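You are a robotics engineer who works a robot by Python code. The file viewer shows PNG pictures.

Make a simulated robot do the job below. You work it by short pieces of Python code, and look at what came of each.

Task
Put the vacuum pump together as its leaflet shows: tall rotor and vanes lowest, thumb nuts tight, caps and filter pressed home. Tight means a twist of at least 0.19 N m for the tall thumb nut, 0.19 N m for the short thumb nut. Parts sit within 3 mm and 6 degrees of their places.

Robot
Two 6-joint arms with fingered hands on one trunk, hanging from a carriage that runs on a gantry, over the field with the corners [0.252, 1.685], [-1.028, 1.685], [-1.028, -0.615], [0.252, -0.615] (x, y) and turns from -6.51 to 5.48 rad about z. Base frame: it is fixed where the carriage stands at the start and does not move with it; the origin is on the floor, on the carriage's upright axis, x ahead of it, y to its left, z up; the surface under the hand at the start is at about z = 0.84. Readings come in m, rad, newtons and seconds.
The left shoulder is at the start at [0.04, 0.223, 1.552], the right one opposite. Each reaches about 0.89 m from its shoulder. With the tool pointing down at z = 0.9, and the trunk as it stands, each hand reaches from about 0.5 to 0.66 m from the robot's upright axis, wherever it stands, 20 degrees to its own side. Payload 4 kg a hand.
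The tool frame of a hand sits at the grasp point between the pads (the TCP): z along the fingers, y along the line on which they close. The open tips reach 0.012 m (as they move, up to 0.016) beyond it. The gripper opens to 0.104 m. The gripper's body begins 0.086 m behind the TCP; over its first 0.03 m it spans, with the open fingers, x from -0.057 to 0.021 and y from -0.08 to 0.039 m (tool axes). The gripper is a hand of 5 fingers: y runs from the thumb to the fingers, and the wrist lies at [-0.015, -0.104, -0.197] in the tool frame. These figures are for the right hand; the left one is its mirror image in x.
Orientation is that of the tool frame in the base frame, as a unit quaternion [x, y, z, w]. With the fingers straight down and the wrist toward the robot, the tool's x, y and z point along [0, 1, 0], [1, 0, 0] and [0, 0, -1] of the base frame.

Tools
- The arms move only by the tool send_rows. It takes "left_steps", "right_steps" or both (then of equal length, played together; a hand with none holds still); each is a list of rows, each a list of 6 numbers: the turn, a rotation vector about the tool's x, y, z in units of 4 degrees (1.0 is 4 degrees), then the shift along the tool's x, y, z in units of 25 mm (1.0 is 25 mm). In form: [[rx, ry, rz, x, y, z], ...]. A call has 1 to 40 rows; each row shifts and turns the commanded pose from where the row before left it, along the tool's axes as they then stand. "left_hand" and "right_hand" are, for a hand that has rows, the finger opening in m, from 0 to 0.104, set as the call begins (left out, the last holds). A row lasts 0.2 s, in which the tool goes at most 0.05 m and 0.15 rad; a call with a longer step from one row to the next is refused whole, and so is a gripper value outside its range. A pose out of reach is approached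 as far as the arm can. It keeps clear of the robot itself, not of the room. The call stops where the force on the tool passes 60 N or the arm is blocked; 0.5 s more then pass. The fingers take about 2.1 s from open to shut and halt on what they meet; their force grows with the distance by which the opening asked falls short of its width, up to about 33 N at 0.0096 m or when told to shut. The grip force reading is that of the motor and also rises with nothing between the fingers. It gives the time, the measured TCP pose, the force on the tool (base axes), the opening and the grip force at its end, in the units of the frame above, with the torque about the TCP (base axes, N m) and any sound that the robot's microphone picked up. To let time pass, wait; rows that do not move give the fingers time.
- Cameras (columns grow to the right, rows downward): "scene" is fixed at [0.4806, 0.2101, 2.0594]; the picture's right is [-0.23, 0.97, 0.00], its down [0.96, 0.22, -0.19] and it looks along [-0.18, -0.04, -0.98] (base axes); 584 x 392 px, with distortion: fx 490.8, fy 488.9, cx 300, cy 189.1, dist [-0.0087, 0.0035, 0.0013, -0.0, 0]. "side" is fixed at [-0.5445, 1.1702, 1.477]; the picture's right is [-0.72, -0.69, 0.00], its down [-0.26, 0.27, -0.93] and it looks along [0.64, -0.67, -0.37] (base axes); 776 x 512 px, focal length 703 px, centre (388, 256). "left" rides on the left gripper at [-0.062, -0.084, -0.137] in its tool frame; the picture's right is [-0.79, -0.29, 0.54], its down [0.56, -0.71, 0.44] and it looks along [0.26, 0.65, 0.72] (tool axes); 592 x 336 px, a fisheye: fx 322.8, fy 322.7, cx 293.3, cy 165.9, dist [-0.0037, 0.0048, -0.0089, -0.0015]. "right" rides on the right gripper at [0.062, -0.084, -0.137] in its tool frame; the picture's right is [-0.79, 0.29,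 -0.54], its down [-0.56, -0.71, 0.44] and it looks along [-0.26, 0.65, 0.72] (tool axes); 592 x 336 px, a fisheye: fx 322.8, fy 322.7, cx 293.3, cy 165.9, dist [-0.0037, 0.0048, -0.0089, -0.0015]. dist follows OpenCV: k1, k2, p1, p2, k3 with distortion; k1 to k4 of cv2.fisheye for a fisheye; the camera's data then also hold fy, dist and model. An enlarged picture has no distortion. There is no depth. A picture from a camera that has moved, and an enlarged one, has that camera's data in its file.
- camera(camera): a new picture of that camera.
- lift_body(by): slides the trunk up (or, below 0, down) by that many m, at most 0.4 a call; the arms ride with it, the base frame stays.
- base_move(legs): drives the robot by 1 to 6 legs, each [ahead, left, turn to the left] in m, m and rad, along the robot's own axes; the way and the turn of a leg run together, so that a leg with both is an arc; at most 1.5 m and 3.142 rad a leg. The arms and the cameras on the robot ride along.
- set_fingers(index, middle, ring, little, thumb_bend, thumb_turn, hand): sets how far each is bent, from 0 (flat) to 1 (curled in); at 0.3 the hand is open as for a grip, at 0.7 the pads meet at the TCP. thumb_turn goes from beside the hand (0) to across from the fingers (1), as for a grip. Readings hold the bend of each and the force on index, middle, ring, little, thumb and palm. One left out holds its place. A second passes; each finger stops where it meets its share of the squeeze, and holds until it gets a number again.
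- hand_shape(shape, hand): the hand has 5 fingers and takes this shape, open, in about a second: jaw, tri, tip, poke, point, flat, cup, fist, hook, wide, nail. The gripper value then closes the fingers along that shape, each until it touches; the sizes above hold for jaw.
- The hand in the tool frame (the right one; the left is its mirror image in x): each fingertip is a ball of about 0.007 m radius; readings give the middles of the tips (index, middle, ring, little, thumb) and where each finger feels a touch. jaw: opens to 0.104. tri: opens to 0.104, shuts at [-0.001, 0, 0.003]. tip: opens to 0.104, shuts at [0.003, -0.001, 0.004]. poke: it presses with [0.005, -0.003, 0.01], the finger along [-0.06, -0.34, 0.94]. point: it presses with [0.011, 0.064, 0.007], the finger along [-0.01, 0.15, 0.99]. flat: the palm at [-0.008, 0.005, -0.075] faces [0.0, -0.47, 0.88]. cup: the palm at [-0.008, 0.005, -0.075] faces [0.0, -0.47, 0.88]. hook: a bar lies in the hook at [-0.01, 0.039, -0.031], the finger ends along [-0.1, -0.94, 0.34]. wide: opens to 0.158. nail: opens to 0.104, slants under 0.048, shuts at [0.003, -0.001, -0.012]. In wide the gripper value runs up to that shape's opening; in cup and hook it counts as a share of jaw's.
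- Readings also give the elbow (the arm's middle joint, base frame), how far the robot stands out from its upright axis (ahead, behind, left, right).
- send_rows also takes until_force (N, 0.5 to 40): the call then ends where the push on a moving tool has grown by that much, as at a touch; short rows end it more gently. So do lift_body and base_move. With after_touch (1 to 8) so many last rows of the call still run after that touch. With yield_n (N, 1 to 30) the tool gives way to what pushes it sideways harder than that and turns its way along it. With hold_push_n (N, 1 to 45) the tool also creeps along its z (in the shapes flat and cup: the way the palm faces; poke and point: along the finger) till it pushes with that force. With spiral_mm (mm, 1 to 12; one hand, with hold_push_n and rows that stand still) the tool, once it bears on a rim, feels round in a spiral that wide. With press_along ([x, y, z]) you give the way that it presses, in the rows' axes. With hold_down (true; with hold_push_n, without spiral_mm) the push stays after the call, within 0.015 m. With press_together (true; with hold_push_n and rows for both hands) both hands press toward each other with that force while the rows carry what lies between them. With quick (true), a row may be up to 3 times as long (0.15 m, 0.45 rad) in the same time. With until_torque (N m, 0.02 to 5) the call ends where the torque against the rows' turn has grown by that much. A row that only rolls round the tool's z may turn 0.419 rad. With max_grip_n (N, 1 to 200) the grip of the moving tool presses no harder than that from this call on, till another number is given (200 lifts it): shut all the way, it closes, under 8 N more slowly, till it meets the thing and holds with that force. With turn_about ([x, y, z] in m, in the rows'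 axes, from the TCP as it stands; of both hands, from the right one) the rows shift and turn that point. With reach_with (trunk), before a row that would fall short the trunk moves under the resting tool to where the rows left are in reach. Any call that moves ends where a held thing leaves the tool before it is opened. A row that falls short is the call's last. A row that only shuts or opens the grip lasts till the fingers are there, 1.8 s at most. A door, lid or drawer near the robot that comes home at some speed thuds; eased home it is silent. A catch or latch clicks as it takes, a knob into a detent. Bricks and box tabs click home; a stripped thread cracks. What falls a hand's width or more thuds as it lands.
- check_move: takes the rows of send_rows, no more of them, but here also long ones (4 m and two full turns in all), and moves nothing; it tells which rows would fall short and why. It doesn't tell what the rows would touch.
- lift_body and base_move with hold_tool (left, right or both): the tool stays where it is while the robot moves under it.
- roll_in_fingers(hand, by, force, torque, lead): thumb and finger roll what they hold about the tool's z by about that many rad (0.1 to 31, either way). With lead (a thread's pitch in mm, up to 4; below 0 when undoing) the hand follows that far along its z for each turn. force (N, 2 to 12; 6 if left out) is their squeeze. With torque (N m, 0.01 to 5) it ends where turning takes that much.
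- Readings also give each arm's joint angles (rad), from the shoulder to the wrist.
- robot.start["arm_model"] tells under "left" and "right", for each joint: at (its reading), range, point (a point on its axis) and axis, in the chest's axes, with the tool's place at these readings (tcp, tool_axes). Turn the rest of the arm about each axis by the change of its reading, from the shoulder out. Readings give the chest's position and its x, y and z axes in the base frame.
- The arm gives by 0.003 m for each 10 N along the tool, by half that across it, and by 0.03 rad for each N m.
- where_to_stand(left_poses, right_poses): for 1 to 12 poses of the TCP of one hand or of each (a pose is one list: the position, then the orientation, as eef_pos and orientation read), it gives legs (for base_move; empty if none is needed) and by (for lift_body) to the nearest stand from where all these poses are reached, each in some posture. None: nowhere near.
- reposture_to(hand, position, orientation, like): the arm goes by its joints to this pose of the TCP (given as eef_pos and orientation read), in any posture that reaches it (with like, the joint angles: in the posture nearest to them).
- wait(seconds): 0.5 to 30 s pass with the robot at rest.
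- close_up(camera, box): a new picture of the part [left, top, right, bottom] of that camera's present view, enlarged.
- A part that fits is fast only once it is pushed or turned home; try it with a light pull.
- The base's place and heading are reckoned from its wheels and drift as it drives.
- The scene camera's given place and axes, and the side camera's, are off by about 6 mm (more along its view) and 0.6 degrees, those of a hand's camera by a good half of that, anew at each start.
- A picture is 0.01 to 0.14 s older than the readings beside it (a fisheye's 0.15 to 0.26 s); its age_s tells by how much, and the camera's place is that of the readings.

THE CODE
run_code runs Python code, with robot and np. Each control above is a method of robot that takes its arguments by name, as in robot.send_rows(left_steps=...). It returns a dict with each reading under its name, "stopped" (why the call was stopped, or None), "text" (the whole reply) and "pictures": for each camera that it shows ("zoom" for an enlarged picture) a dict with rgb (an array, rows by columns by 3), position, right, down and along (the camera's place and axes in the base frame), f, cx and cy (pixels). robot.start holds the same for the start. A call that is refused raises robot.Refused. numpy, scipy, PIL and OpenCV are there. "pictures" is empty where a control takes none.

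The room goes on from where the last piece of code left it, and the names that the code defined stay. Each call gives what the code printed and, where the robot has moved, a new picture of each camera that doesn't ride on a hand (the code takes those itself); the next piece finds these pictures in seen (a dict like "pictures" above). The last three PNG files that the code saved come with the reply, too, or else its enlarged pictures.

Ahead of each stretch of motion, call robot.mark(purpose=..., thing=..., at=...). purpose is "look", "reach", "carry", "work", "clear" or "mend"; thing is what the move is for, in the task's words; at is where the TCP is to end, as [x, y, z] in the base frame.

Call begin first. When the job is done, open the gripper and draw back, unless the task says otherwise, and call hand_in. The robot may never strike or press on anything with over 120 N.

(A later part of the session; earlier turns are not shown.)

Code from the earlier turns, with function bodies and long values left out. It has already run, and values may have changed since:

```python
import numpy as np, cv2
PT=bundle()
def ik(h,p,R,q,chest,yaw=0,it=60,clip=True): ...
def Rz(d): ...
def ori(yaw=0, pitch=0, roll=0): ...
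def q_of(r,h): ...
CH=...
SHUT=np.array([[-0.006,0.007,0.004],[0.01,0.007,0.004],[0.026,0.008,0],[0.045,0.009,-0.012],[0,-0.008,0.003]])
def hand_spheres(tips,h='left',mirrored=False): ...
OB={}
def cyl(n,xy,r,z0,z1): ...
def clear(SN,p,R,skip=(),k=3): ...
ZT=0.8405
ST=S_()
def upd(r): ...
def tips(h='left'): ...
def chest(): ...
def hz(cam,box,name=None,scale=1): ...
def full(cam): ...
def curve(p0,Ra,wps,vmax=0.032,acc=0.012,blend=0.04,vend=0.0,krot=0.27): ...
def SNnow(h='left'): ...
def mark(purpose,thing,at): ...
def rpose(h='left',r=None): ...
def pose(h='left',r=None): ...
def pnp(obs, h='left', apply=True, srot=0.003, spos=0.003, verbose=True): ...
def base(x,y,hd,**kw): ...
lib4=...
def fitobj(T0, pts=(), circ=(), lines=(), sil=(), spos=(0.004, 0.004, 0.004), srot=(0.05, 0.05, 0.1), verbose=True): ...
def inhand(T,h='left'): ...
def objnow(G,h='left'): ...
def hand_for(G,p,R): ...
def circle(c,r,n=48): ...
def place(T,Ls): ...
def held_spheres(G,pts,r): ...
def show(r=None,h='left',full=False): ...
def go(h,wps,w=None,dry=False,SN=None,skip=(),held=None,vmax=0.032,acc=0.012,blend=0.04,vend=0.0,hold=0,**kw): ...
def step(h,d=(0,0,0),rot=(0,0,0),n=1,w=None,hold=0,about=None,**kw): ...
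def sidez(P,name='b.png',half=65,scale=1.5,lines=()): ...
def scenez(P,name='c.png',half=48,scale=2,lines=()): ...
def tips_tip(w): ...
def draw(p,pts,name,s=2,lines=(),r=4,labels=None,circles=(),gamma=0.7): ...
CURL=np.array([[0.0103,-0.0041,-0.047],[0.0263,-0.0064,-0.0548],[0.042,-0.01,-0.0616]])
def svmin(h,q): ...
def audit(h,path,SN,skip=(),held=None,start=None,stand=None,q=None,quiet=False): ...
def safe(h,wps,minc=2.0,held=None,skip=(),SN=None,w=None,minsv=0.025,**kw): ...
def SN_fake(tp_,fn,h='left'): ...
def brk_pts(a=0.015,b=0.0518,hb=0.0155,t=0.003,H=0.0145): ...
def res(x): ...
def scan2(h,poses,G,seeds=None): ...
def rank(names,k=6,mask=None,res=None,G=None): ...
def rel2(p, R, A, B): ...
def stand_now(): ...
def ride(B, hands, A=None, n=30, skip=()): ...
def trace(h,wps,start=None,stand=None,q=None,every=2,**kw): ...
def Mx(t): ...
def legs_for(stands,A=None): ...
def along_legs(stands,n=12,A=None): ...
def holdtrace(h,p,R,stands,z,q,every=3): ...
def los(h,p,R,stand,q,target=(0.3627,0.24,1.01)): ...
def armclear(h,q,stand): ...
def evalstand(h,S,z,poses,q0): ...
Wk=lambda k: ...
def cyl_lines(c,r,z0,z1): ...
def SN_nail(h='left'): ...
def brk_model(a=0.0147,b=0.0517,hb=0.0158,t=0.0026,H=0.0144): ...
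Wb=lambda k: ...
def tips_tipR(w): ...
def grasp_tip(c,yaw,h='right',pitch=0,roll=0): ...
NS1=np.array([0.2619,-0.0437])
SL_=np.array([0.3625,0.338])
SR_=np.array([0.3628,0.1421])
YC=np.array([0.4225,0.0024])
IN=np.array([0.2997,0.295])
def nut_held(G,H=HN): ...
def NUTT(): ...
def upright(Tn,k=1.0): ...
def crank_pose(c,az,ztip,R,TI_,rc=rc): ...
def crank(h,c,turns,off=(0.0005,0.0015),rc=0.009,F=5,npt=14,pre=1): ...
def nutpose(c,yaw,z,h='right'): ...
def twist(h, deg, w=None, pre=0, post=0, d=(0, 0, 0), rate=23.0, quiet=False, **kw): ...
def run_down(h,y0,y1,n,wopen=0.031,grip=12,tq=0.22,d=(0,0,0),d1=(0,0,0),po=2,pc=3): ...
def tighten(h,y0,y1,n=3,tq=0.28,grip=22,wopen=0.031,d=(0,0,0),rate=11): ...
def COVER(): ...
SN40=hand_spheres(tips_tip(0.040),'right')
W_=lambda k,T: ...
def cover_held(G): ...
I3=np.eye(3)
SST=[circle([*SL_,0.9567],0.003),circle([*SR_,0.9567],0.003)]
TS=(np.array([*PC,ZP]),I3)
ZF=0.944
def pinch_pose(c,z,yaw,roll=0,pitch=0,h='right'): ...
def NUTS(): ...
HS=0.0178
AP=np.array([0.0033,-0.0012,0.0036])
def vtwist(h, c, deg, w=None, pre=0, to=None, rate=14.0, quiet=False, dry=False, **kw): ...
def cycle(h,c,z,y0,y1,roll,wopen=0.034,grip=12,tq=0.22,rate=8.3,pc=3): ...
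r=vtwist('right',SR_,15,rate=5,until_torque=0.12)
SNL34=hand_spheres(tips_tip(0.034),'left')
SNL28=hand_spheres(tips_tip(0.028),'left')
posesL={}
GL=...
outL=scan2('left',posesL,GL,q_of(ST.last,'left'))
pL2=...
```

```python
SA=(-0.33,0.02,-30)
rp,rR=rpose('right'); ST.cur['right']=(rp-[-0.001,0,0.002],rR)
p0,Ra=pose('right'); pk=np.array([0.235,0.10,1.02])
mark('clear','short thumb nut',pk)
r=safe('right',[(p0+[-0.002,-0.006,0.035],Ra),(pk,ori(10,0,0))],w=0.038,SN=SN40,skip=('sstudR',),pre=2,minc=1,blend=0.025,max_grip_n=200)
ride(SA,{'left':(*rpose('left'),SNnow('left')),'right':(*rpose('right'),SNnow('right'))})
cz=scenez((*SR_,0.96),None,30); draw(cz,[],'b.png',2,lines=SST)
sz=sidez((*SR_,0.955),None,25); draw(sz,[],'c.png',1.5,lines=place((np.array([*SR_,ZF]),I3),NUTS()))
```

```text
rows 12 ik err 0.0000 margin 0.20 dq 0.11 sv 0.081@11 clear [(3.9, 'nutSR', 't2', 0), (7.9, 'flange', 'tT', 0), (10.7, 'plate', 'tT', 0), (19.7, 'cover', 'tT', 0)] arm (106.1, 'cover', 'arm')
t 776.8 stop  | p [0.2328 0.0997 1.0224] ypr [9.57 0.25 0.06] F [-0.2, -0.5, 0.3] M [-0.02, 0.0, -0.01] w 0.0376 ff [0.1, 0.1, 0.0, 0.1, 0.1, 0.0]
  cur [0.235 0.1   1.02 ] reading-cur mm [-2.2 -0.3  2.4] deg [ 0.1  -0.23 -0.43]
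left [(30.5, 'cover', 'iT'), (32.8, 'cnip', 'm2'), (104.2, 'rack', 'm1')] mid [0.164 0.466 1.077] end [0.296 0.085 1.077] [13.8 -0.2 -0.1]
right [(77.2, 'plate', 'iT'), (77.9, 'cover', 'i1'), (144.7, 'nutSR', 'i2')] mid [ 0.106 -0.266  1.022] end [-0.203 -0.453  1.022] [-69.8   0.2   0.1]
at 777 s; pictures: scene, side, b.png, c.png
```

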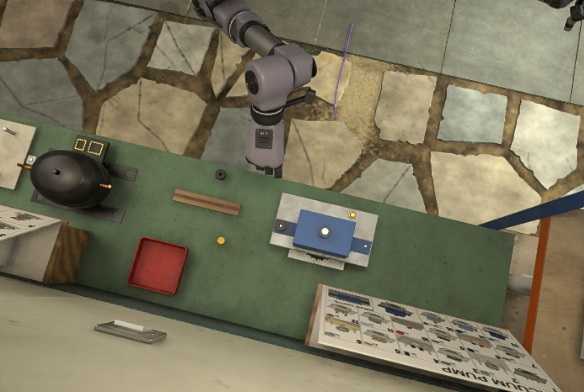

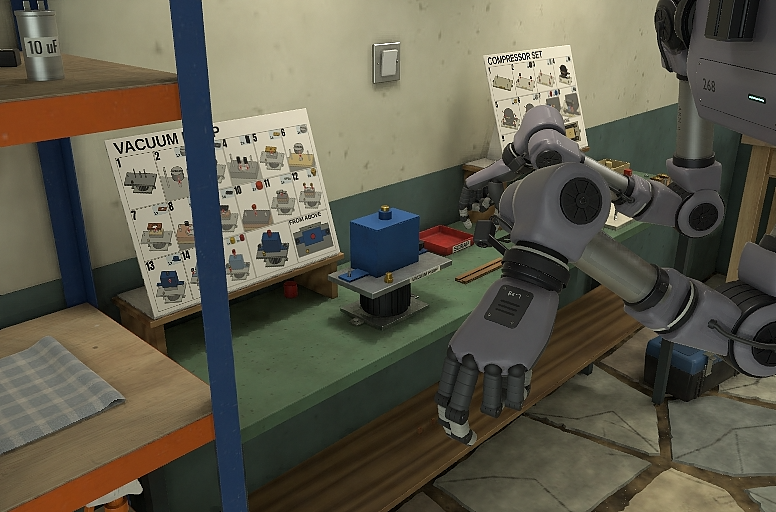

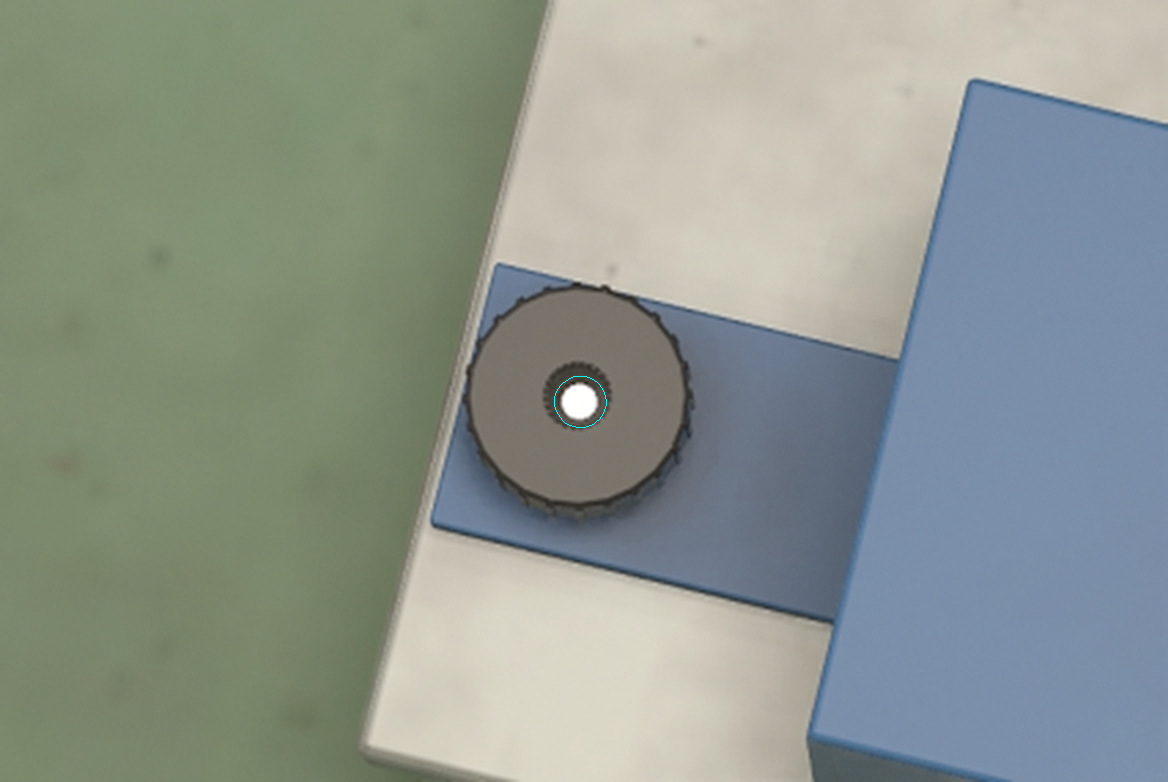

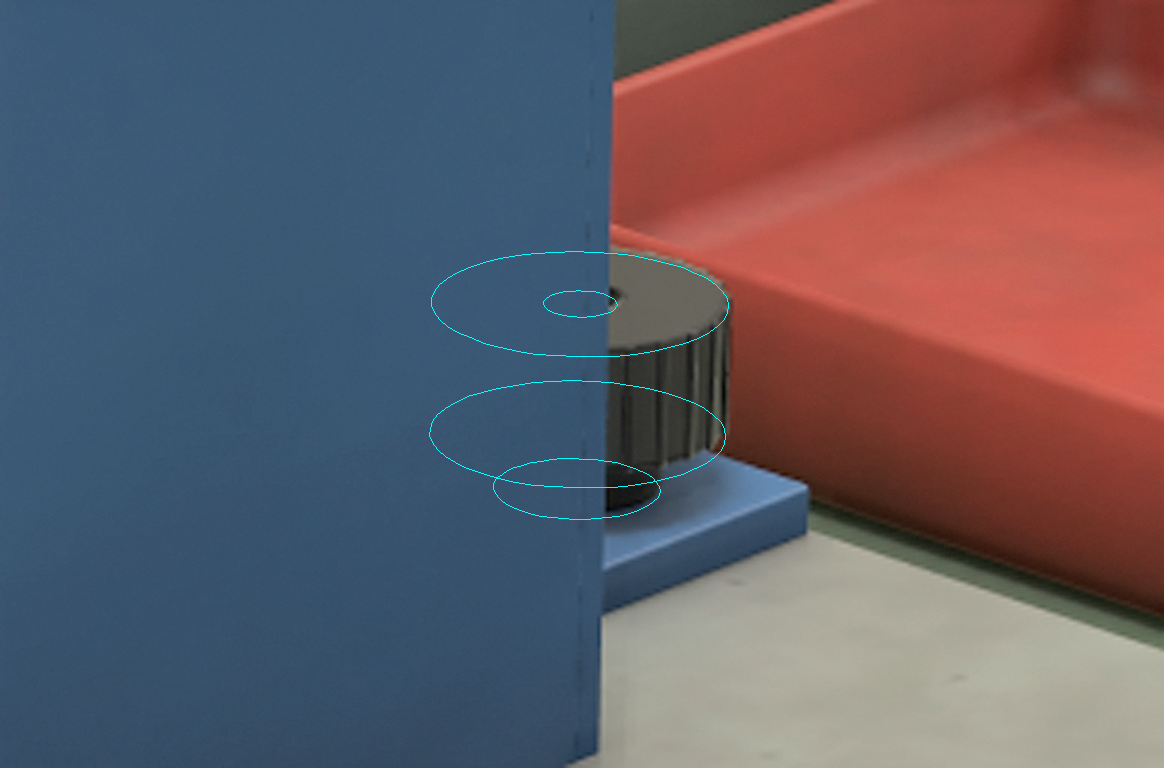

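```python
def outline(SN,p,R,pic,names=None):
    S,N=SN; L=[]; o=np.array(pic['position'])
    for s,n in zip(S,N):
        if names and not any(n.startswith(k) for k in names): continue
        c=p+R@s[:3]; d=(c-o)/np.linalg.norm(c-o); a=np.cross(d,[0,0,1]); a/=np.linalg.norm(a); b=np.cross(d,a); t=np.linspace(0,2*np.pi,24)
        L.append(c+s[3]*(np.outer(np.cos(t),a)+np.outer(np.sin(t),b)))
    return L
z1=hz('side',[380,150,700,460]); pl_,Rl_=rpose('left')
draw(z1,[],'a.png',1.7,lines=outline(SNnow('left'),pl_,Rl_,z1,('wr','cam','ring','iT','mT','tT')))
FI=np.array([0.555,0.333])
z2=sidez((*FI,0.87),None,35); draw(z2,[],'b.png',1.5,lines=[circle([*FI,ZT],0.014),circle([*FI,ZT+0.027],0.014)])
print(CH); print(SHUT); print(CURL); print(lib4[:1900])
```

```text
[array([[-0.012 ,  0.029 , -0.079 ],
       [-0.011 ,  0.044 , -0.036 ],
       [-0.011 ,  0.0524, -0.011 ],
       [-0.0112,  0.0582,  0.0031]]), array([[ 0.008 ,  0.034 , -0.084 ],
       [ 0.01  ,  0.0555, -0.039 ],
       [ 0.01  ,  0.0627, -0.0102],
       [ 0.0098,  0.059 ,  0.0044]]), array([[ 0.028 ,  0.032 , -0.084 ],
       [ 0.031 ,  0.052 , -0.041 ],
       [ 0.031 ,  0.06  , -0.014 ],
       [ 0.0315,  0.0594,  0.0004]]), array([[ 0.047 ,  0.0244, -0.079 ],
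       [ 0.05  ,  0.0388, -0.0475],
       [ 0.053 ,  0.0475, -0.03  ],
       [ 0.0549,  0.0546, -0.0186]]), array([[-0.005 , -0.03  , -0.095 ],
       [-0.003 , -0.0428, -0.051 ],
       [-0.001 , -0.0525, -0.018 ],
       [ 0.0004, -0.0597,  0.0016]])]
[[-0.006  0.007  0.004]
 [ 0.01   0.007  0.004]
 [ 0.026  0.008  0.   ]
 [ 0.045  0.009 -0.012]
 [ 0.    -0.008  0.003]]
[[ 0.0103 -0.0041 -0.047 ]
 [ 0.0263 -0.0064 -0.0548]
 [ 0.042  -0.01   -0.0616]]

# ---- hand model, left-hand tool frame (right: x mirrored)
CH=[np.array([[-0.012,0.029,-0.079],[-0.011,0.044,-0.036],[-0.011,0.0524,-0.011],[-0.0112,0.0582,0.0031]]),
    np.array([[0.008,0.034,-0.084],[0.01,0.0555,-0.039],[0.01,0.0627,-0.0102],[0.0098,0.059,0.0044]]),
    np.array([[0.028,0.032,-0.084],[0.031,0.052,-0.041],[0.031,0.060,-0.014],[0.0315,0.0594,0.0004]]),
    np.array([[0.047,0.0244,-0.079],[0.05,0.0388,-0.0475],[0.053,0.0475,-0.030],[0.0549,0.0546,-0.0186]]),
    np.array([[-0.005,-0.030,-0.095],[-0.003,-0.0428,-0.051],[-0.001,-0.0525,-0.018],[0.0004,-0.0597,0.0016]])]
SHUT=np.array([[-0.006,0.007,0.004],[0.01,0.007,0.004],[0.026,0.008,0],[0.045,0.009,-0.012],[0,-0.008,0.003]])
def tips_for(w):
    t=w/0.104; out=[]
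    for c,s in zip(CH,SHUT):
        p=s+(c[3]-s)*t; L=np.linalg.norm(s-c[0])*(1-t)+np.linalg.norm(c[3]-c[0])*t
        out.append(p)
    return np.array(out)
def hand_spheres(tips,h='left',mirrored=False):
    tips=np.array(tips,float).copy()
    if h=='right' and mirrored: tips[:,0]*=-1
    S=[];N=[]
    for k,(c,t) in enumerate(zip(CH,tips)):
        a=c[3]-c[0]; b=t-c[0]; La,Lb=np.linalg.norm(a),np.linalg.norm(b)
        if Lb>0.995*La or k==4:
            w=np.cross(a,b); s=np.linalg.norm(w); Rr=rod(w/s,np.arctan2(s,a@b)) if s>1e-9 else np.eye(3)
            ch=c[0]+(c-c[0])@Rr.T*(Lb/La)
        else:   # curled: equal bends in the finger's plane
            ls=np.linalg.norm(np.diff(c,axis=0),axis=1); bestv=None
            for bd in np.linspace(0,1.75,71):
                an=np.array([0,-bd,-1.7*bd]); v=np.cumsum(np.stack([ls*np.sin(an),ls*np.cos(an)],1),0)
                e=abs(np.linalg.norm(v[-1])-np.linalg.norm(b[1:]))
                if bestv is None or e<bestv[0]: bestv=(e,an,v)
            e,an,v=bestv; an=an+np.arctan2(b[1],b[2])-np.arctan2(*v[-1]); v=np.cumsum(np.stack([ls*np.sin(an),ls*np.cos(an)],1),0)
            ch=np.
at 777 s; pictures: a.png, b.png
```

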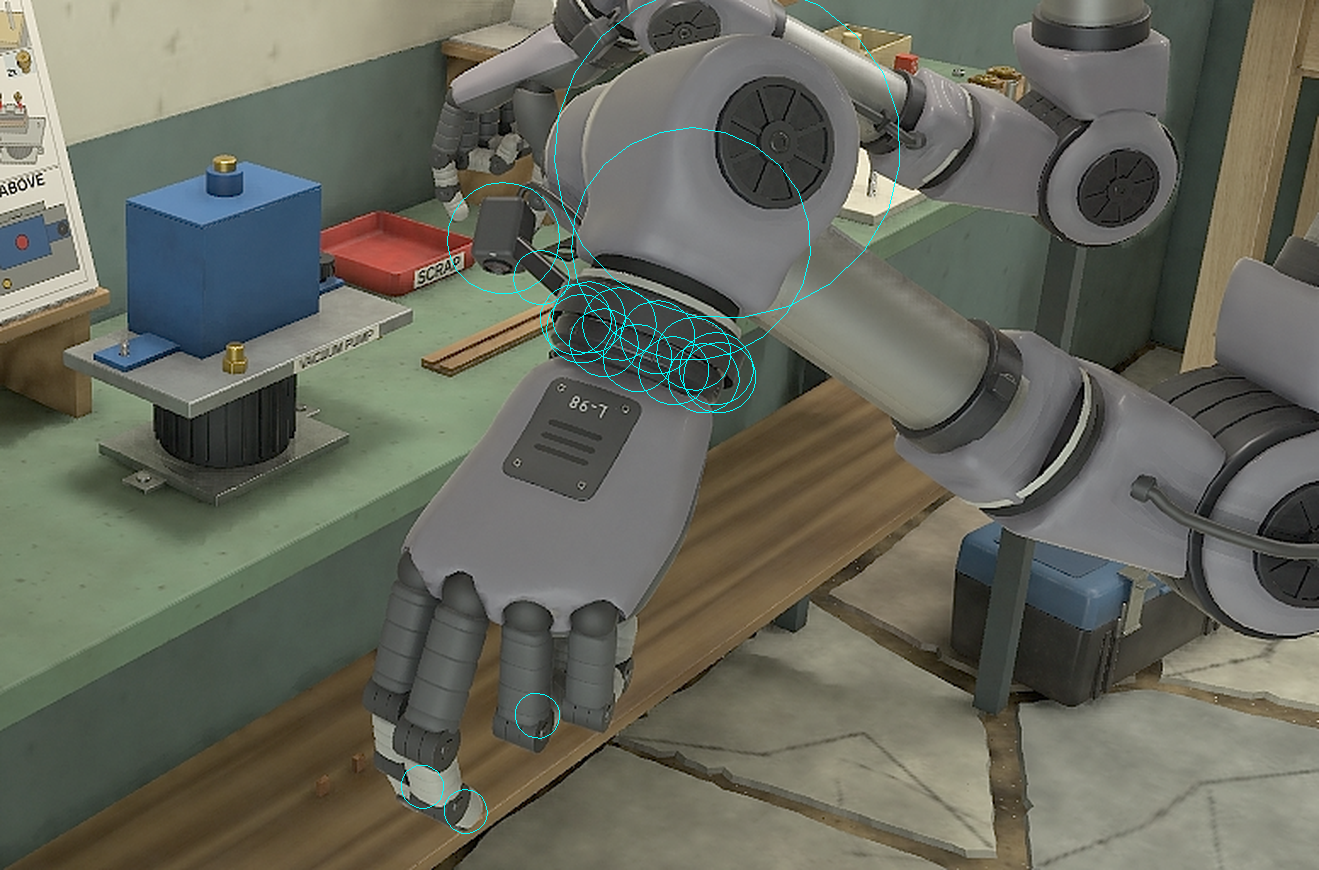

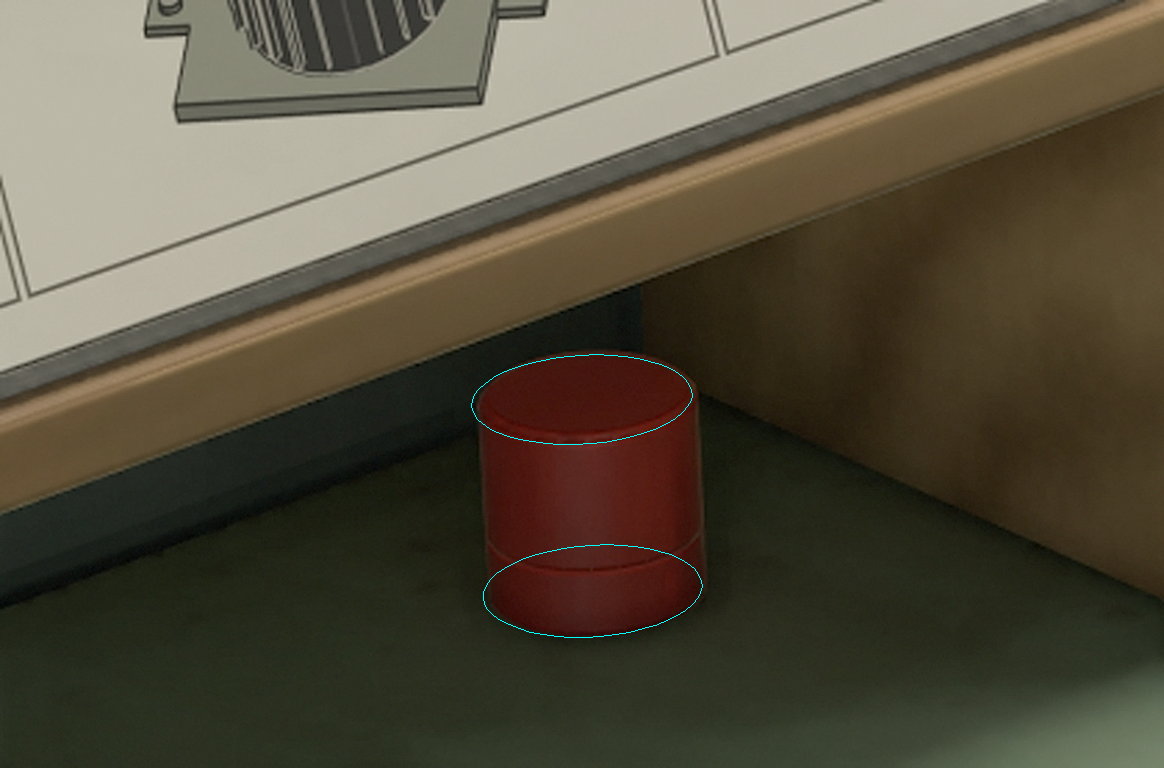

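```python
pe,Re=rel2(*rpose('left'),stand_now(),SA)
mark('reach','short thumb nut',pe)
r=base(*SA); print(stand_now(),[l for l in r['text'].split('\n') if 'cut' in l or 'stop' in l])
r=upd(robot.hand_shape(shape='tip',hand='left')); show(r,'left',True); ST.cur={}
f=full('left'); draw(f,[PT['cRF'],PT['cRB'],(*SR_,0.962),(*NS1,0.8576),(*YC,0.8555)],'a.png',2)
pg,Rg=pinch_pose(NS1,0.8528,-20,-20,h='left')
SNL40=hand_spheres(tips_tip(0.040),'left')
wps=[((0.275,0.0,0.985),ori(-10,0,-12)),(pg+[0,0,0.026],Rg)]
go('left',wps,dry='check',SN=SNL40); q=trace('left',wps+[(pg,Rg)])
```

```text
t 780.8 stop  | p [0.2958 0.0751 1.0765] ypr [13.07 -0.09 -0.07] F [0.1, 0.0, -0.4] M [-0.01, -0.01, -0.02] w 0.0459 ff [0.0, 0.1, 0.0, 0.1, 0.1, 0.1]
  chest (array([-0.332 ,  0.0191,  1.4195]), np.float64(-0.5382242647216586))
(np.float64(-0.332), np.float64(0.0191), np.float64(-30.837978800083004)) []
t 781.7 stop  | p [0.2955 0.0749 1.0763] ypr [13.07 -0.09 -0.07] F [-0.2, 0.1, 0.8] M [0.03, 0.0, 0.0] w 0.0993 ff [0.1, 0.0, 0.0, 0.0, 0.0, 0.0]
  tips [[-0.0108, 0.0576, 0.0027], [0.0094, -0.0033, -0.0434], [0.0263, -0.0079, -0.0552], [0.0421, -0.0085, -0.0622], [-0.0007, -0.0588, 0.0027]] bend [0.31, 0.9, 0.95, 0.96, 0.33, 0.98] q [0.29, 0.099, 0.0, 1.89, -0.332, -1.688, 0.639] chest [-0.3321, 0.019, 1.4188]
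rows 12 ik err 0.0000 margin 0.25 dq 0.09 sv 0.120@0 clear [(17.2, 'nutS1', 'tT', 11), (30.2, 'table', 'tT', 11), (42.3, 'vrack', 'iT', 11), (80.2, 'plate', 'palm', 11)] arm (110.5, 'plate', 'arm')
every row is in reach
0 [0.295 0.072 1.073] [12. -0. -1.] [ 0.28  0.1   1.89 -0.32 -1.67  0.64] e 0.0000 m 0.27 sv 0.120 elbow [-0.06  0.16  1.1 ]
2 [0.289 0.052 1.048] [ 6. -1. -4.] [ 0.23  0.09  1.89 -0.23 -1.56  0.6 ] e 0.0000 m 0.26 sv 0.122 elbow [-0.08  0.16  1.09]
4 [0.282 0.025 1.015] [-2. -1. -8.] [ 0.17  0.08  1.87 -0.11 -1.42  0.54] e 0.0000 m 0.25 sv 0.126 elbow [-0.09  0.17  1.09]
6 [ 0.275 -0.001  0.978] [-10.  -0. -12.] [ 0.13  0.08  1.8   0.02 -1.26  0.45] e 0.0000 m 0.25 sv 0.133 elbow [-0.1   0.18  1.08]
8 [ 0.269 -0.021  0.93 ] [-15.  -0. -16.] [ 0.11  0.08  1.67  0.14 -1.09  0.37] e 0.0000 m 0.25 sv 0.137 elbow [-0.11  0.18  1.08]
10 [ 0.265 -0.038  0.879] [-19.  -0. -20.] [ 0.13  0.08  1.51  0.26 -0.93  0.25] e 0.0000 m 0.25 sv 0.127 elbow [-0.11  0.18  1.08]
12 [ 0.265 -0.04   0.855] [-20.  -0. -20.] [ 0.14  0.07  1.42  0.29 -0.86  0.21] e 0.0000 m 0.24 sv 0.119 elbow [-0.1   0.17  1.08]
at 782 s; pictures: scene, side, a.png
```

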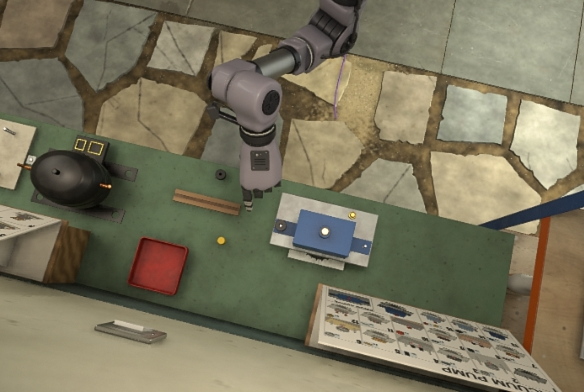

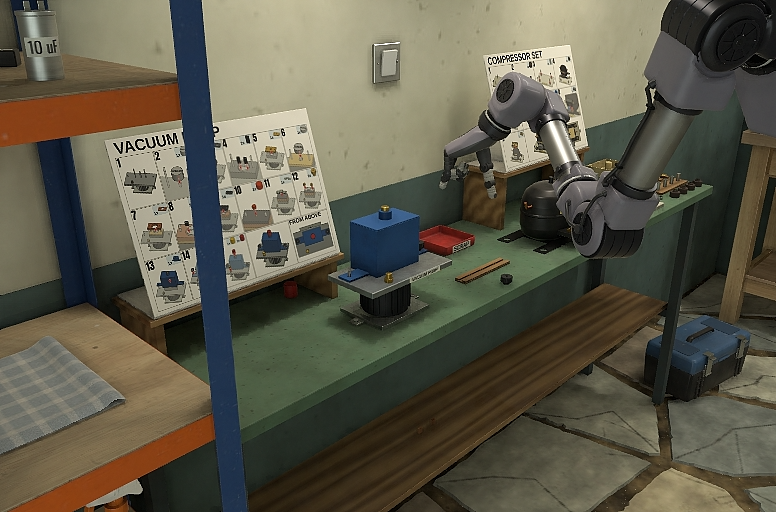

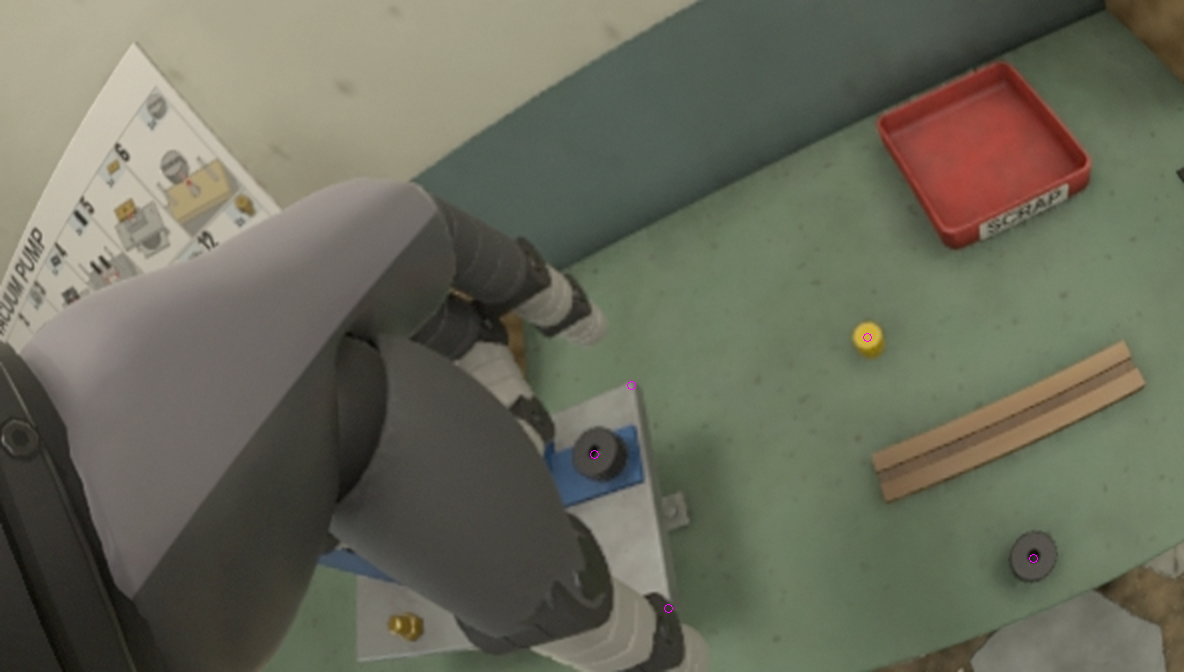

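```python
SNLc=hand_spheres(tips_tip(0.02),'left')
route=[(pg+[0,0,0.05],Rg),pinch_pose((0.255,0.13),0.985,25,-20,h='left'),pinch_pose((0.272,0.32),0.992,40,-20,h='left'),pinch_pose((0.33,0.345),0.99,30,-20,h='left'),pinch_pose(SL_,0.977,20,-20,h='left')]
path=curve(pg,Rg,route,blend=0.04)
Gd=(AP*[-1,1,1]+Rg.T@[0,0,-0.0128],Rg.T)
hn=lambda G: held_spheres(G,[(0,0,0.007)]+[(0.007*np.cos(a),0.007*np.sin(a),0.0115) for a in np.linspace(0,6.28,9)],0.0065)
audit('left',path,SNLc,skip=('table','nutS1'),held=hn(Gd),start=(pg,Rg),q=q)
qq=ST.aud['q']
for y in (55,30,0,-20,-36):
    qq,e,m,pt=ik('left',*pinch_pose(SL_,0.958,y,-20,h='left'),qq,*chest()); print(y,np.round(qq,2),'e %.4f m %.2f sv %.3f'%(e,m.min(),svmin('left',qq)))
mark('reach','short thumb nut',pg)
r=safe('left',wps,w=0.040,SN=SNL40,hold=2,minc=8,max_grip_n=200); show(r,'left',True)
H1=hz('left',[211,100,447,336]); draw(H1,[PT['rkFL'],PT['rkBL'],(*YC,0.8555)],'a.png',1.5,lines=place((np.array([*NS1,0.84]),I3),NUTS()))
sz=sidez((*NS1,0.865),None,25); draw(sz,[pose('left')[0]+pose('left')[1]@t for t in tips('left')[[0,4]]],'b.png',1.5,lines=place((np.array([*NS1,0.84]),I3),NUTS()))
```

```text
rows 23 ik err 0.0218 margin 0.25 dq 0.42 sv 0.011@18 clear [(7.7, 'sstudL', 'held', 22), (20.7, 'flange', 'held', 22), (23.1, 'cover', 'i1', 16), (25.4, 'inlet', 'held', 17)] arm (97.3, 'plate', 'arm')
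55 [-0.15  0.77  1.56  0.07 -1.12  1.83] e 0.0000 m 0.88 sv 0.102
30 [-0.3   0.94  1.55  0.34 -0.74  1.52] e 0.0000 m 0.85 sv 0.077
0 [-0.27  1.08  1.44  1.13 -0.52  0.52] e 0.0000 m 0.88 sv 0.052
-20 [-0.03  1.06  1.19  1.62 -0.79 -0.29] e 0.0000 m 1.12 sv 0.059
-36 [ 0.28  0.97  0.88  1.62 -1.14 -0.73] e 0.0000 m 0.85 sv 0.043
rows 12 ik err 0.0000 margin 0.25 dq 0.09 sv 0.120@0 clear [(17.2, 'nutS1', 'tT', 11), (30.2, 'table', 'tT', 11), (42.3, 'vrack', 'iT', 11), (80.2, 'plate', 'palm', 11)] arm (110.5, 'plate', 'arm')
t 784.7 stop  | p [ 0.2638 -0.0388  0.8819] ypr [-19.94   0.01 -20.26] F [0.3, -0.3, 0.3] M [0.0, 0.01, 0.01] w 0.0392 ff [0.0, 0.0, 0.0, 0.0, 0.0, 0.0]
  extra {'left_mean force': [0.1, 0.16, -0.42]}
  cur [ 0.2645 -0.04    0.8811] reading-cur mm [-0.7  1.2  0.8] deg [-0.25  0.08  0.06]
t 784.7 stop  | p [ 0.2638 -0.0388  0.8819] ypr [-19.94   0.01 -20.26] F [0.3, -0.3, 0.3] M [0.0, 0.01, 0.01] w 0.0392 ff [0.0, 0.0, 0.0, 0.0, 0.0, 0.0]
  tips [[-0.0074, 0.0255, 0.005], [0.0094, -0.0031, -0.0463], [0.0263, -0.0079, -0.0552], [0.0421, -0.0085, -0.0622], [0.0, -0.0272, 0.003]] bend [0.55, 0.93, 0.95, 0.96, 0.54, 1.0] q [0.126, 0.077, 0.0, 1.513, 0.276, -0.939, 0.244] chest [-0.3321, 0.0191, 1.4188]
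  extra {'left_mean force': [0.1, 0.16, -0.42]}
at 785 s; pictures: scene, side, a.png, b.png
```

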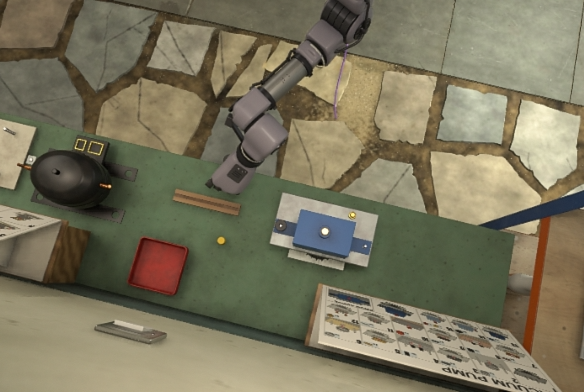

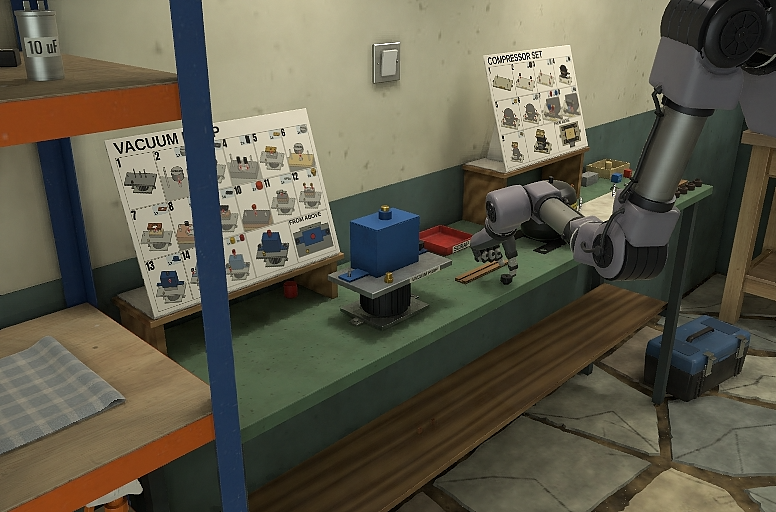

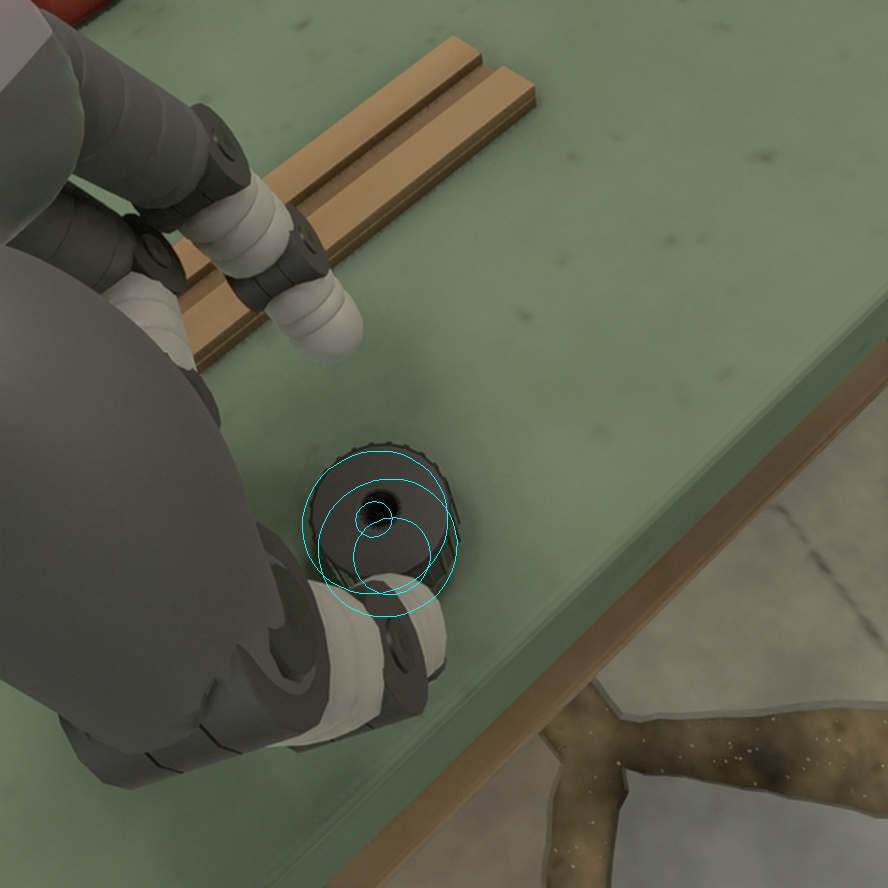

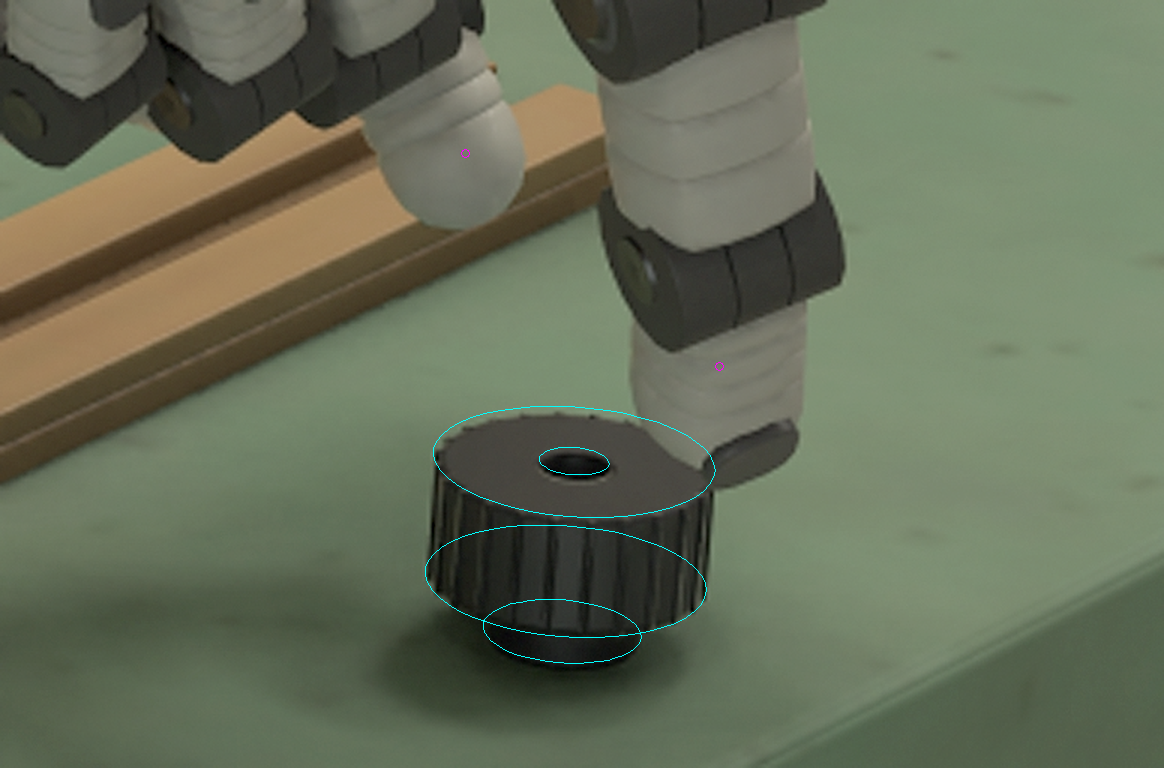

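```python
pnp([(H1,1.5,{(*NS1,0.8574):(380,511.5)})],h='left',spos=0.002,srot=0.002)
pg=pg+[0,0,-0.0003]
r=safe('left',[(pg+[0,0,0.008],Rg),(pg,Rg)],skip=('nutS1',),minc=2,vmax=0.01,acc=0.006,blend=0.005,until_force=4)
print(r['stopped'])
r=step('left',w=0.0,hold=4,max_grip_n=10); show(r,'left',True)
H2=hz('left',[272,180,372,280]); draw(H2,[],'a.png',1.5,lines=place((np.array([*NS1,0.8397]),I3),NUTS()))
sz=sidez((*NS1,0.855),None,25); draw(sz,[],'b.png',1.5,lines=place((np.array([*NS1,0.8397]),I3),NUTS()))
for x in (0.27,0.285,0.30):
  for yaw in (40,55,70,85):
    o=[]
    for y in (0.24,0.28,0.31,0.335):
        p,R=pinch_pose((x,y),0.984,yaw,-20,h='left'); q,e,m,pt=ik('left',p,R,q_of(ST.last,'left'),*chest()); o.append('%.3f/%.0f'%(svmin('left',q) if e<5e-4 else -1,clear(SNLc,p,R,k=1)[0][0]))
    print(x,yaw,o)
```

```text
pnp shift mm [-0.35  1.73 -0.37] deg [ 0.  0. -0.] vs reading [ 0.4  0.5 -1.2] [ 0.25 -0.08 -0.06] [((np.float64(0.2619), np.float64(-0.0437), 0.8574), 0.04)]
rows 5 ik err 0.0000 margin 0.24 dq 0.03 sv 0.119@4 clear [(3.4, 'table', 'tT', 4), (26.0, 'vrack', 'i2', 4), (74.0, 'plate', 'ring', 4), (99.9, 'flange', 'palm', 0)] arm (91.6, 'plate', 'arm')
t 786.3 stop  | p [ 0.2649 -0.0422  0.8547] ypr [-19.94   0.01 -20.26] F [0.4, -0.6, 0.8] M [-0.04, -0.01, 0.01] w 0.0392 ff [0.0, 0.0, 0.0, 0.0, 0.0, 0.0]
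  cur [ 0.2645 -0.04    0.8548] reading-cur mm [ 0.4 -2.2 -0.1] deg [-0.25  0.08  0.06]
None
t 788.4 stop  | p [ 0.2649 -0.042   0.855 ] ypr [-19.94   0.01 -20.26] F [0.4, -0.1, -0.1] M [-0.03, -0.01, 0.03] w 0.0179 ff [9.7, 0.0, 0.0, 0.1, 9.8, 0.0]
  extra {'left_mean force': [0.11, 0.05, 0.12], 'left_touch': [[-0.0066, 0.0093, 0.0036], None, None, None, [-0.0004, -0.0141, 0.0032]]}
  cur [ 0.2645 -0.04    0.8548] reading-cur mm [ 0.4 -2.   0.2] deg [-0.25  0.08  0.06]
t 788.4 stop  | p [ 0.2649 -0.042   0.855 ] ypr [-19.94   0.01 -20.26] F [0.4, -0.1, -0.1] M [-0.03, -0.01, 0.03] w 0.0179 ff [9.7, 0.0, 0.0, 0.1, 9.8, 0.0]
  tips [[-0.0068, 0.0129, 0.0042], [0.01, -0.003, -0.0561], [0.0265, -0.0065, -0.0639], [0.042, -0.0087, -0.0678], [0.0009, -0.0192, 0.0029]] bend [0.65, 0.99, 1.0, 1.0, 0.61, 1.0] q [0.138, 0.068, 0.0, 1.419, 0.283, -0.86, 0.216] chest [-0.3321, 0.0191, 1.4188]
  extra {'left_mean force': [0.11, 0.05, 0.12], 'left_touch': [[-0.0066, 0.0093, 0.0036], None, None, None, [-0.0004, -0.0141, 0.0032]]}
0.27 40 ['0.079/23', '0.052/20', '0.015/25', '-1.000/38']
0.27 55 ['0.095/31', '0.075/21', '0.056/28', '0.034/38']
0.27 70 ['0.108/37', '0.091/22', '0.077/31', '0.064/37']
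0.27 85 ['0.120/37', '0.104/24', '0.091/28', '0.081/33']
0.285 40 ['0.084/8', '0.060/10', '0.033/24', '-1.000/35']
0.285 55 ['0.099/16', '0.081/16', '0.064/23', '0.045/31']
0.285 70 ['0.111/23', '0.096/20', '0.082/21', '0.070/28']
0.285 85 ['0.122/29', '0.108/20', '0.096/20', '0.086/25']
0.3 40 ['0.090/-7', '0.068/-4', '0.045/14', '0.014/28']
0.3 55 ['0.103/1', '0.086/2', '0.071/18', '0.055/25']
0.3 70 ['0.115/8', '0.100/8', '0.088/18', '0.076/23']
0.3 85 ['0.125/14', '0.111/14', '0.100/18', '0.091/22']
at 788 s; pictures: scene, side, a.png, b.png
```

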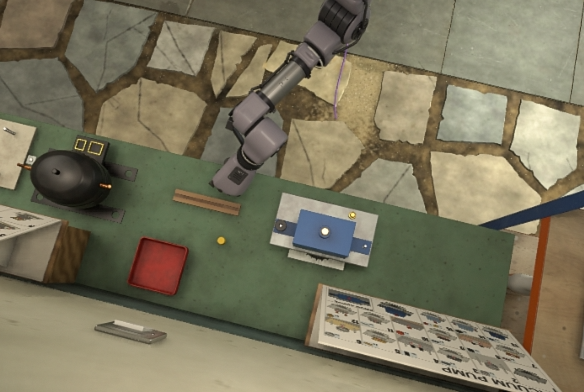

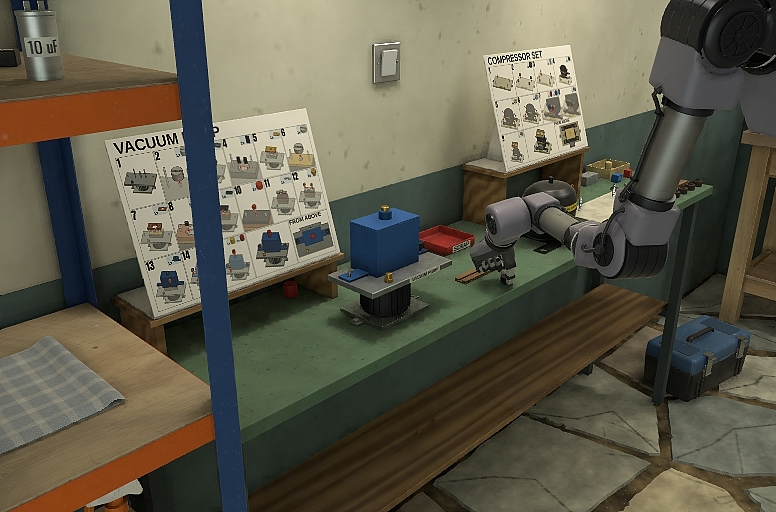

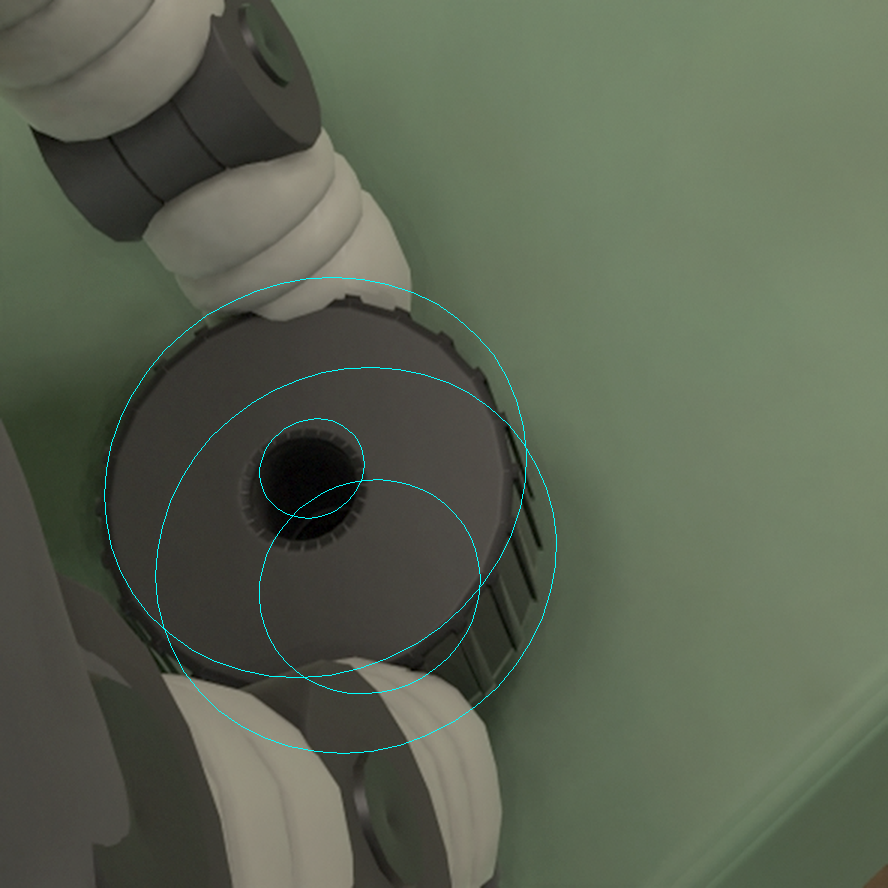

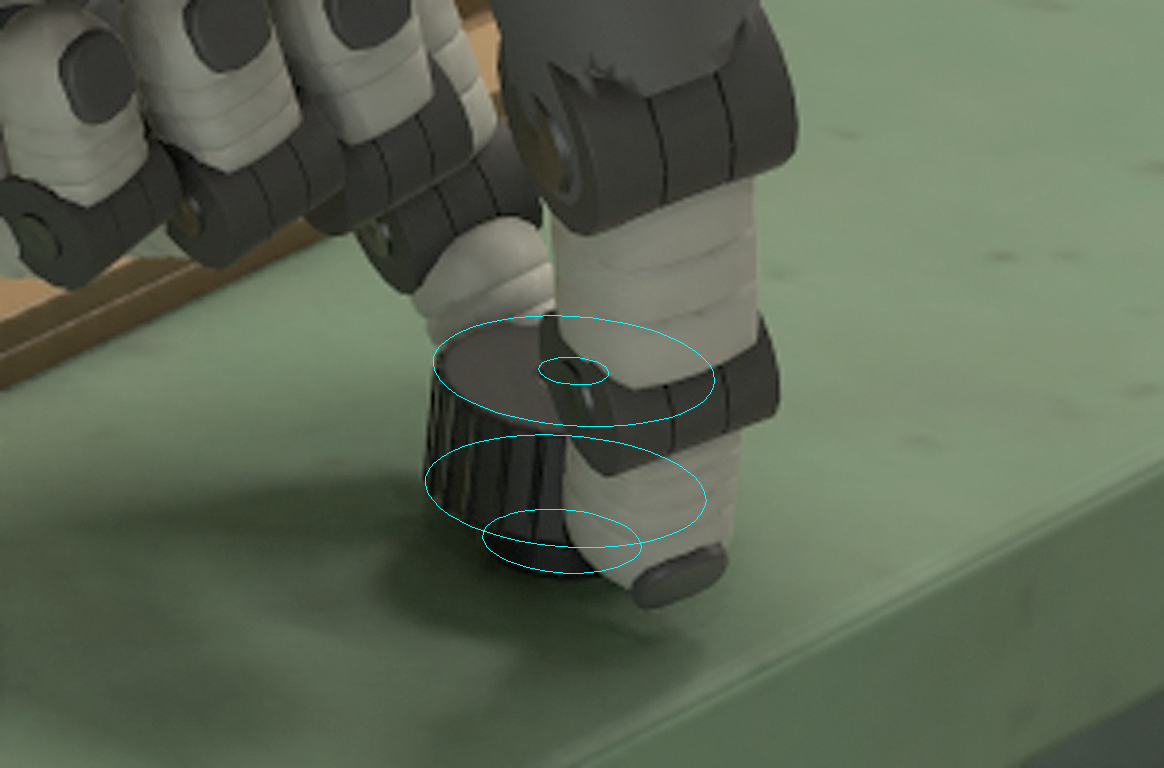

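```python
T=fitobj((np.array([*NS1,0.8397]),I3),pts=[(H2,1.5,(0,0,HS),(304,489))],spos=(0.005,0.005,0.0003),srot=(0.001,0.001,0.001))
GN=inhand(T,'left'); OB.pop('nutS1',None); HNs=hn(GN)
def npose(xy,z,yaw): return hand_for(GN,(*xy,z),Rz(yaw+20))
p0,Ra=pose('left')
wps=[(p0+[0,0.005,0.045],Ra),npose((0.258,0.12),0.968,35),npose((0.282,0.24),0.975,68),npose((0.288,0.325),0.975,70),npose((0.335,0.345),0.975,55),npose(SL_,0.972,48),npose(SL_,0.9567+0.006,48)]
go('left',wps,dry='check',held=HNs,skip=('table',),blend=0.035)
mark('carry','short thumb nut',npose(SL_,0.9485,48)[0])
r=safe('left',wps,held=HNs,skip=('table',),minc=4,hold=2,blend=0.035,minsv=0.04); show(r,'left',True)
Tn=objnow(GN,'left')
H3=hz('left',[211,70,477,336]); draw(H3,[PT['cLB'],(*SL_,ZF)],'a.png',1.5,lines=place(Tn,NUTS())+place(TS,COVER()))
cz=scenez((*SL_,0.97),None,25); draw(cz,[],'b.png',2,lines=place(Tn,NUTS())+SST)
sz=sidez((*SL_,0.965),None,25); draw(sz,[],'c.png',1.5,lines=place(Tn,NUTS())+SST)
```

```text
fit p [ 0.2612 -0.0425  0.8397] rot deg [0. 0. 0.] sd [0.27 0.21 0.3 ] [0.06 0.06 0.06] res [0.]
rows 26 ik err 0.0000 margin 0.25 dq 0.14 sv 0.069@22 clear [(6.2, 'sstudL', 'held', 25), (17.9, 'inlet', 'held', 19), (19.2, 'flange', 'held', 25), (19.9, 'cover', 't2', 25)] arm (96.9, 'plate', 'arm')
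every row is in reach
rows 26 ik err 0.0000 margin 0.25 dq 0.14 sv 0.069@22 clear [(6.2, 'sstudL', 'held', 25), (17.9, 'inlet', 'held', 19), (19.2, 'flange', 'held', 25), (19.9, 'cover', 't2', 25)] arm (96.9, 'plate', 'arm')
t 794.2 stop  | p [0.3622 0.3403 0.9779] ypr [ 48.04   0.12 -19.93] F [0.7, -0.3, 0.6] M [0.02, -0.02, 0.02] w 0.0179 ff [9.6, 0.0, 0.1, 0.0, 9.6, 0.1]
  extra {'left_mean force': [-0.1, -0.18, -0.26], 'left_touch': [[-0.006, 0.0084, 0.004], None, None, None, [-0.0003, -0.0132, 0.0032]]}
  cur [0.3615 0.342  0.9778] reading-cur mm [ 0.7 -1.7  0.1] deg [ 0.14 -0.03  0.04]
t 794.2 stop  | p [0.3622 0.3403 0.9779] ypr [ 48.04   0.12 -19.93] F [0.7, -0.3, 0.6] M [0.02, -0.02, 0.02] w 0.0179 ff [9.6, 0.0, 0.1, 0.0, 9.6, 0.1]
  tips [[-0.0068, 0.0129, 0.0042], [0.0097, -0.0017, -0.0586], [0.0268, -0.0041, -0.0652], [0.043, -0.0068, -0.0702], [-0.0002, -0.0197, 0.0028]] bend [0.65, 1.0, 1.0, 1.0, 0.61, 1.0] q [-0.216, 0.86, 0.0, 1.625, 0.162, -1.059, 1.78] chest [-0.3321, 0.0191, 1.4188]
  extra {'left_mean force': [-0.1, -0.18, -0.26], 'left_touch': [[-0.006, 0.0084, 0.004], None, None, None, [-0.0003, -0.0132, 0.0032]]}
at 794 s; pictures: scene, side, a.png, b.png, c.png
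```

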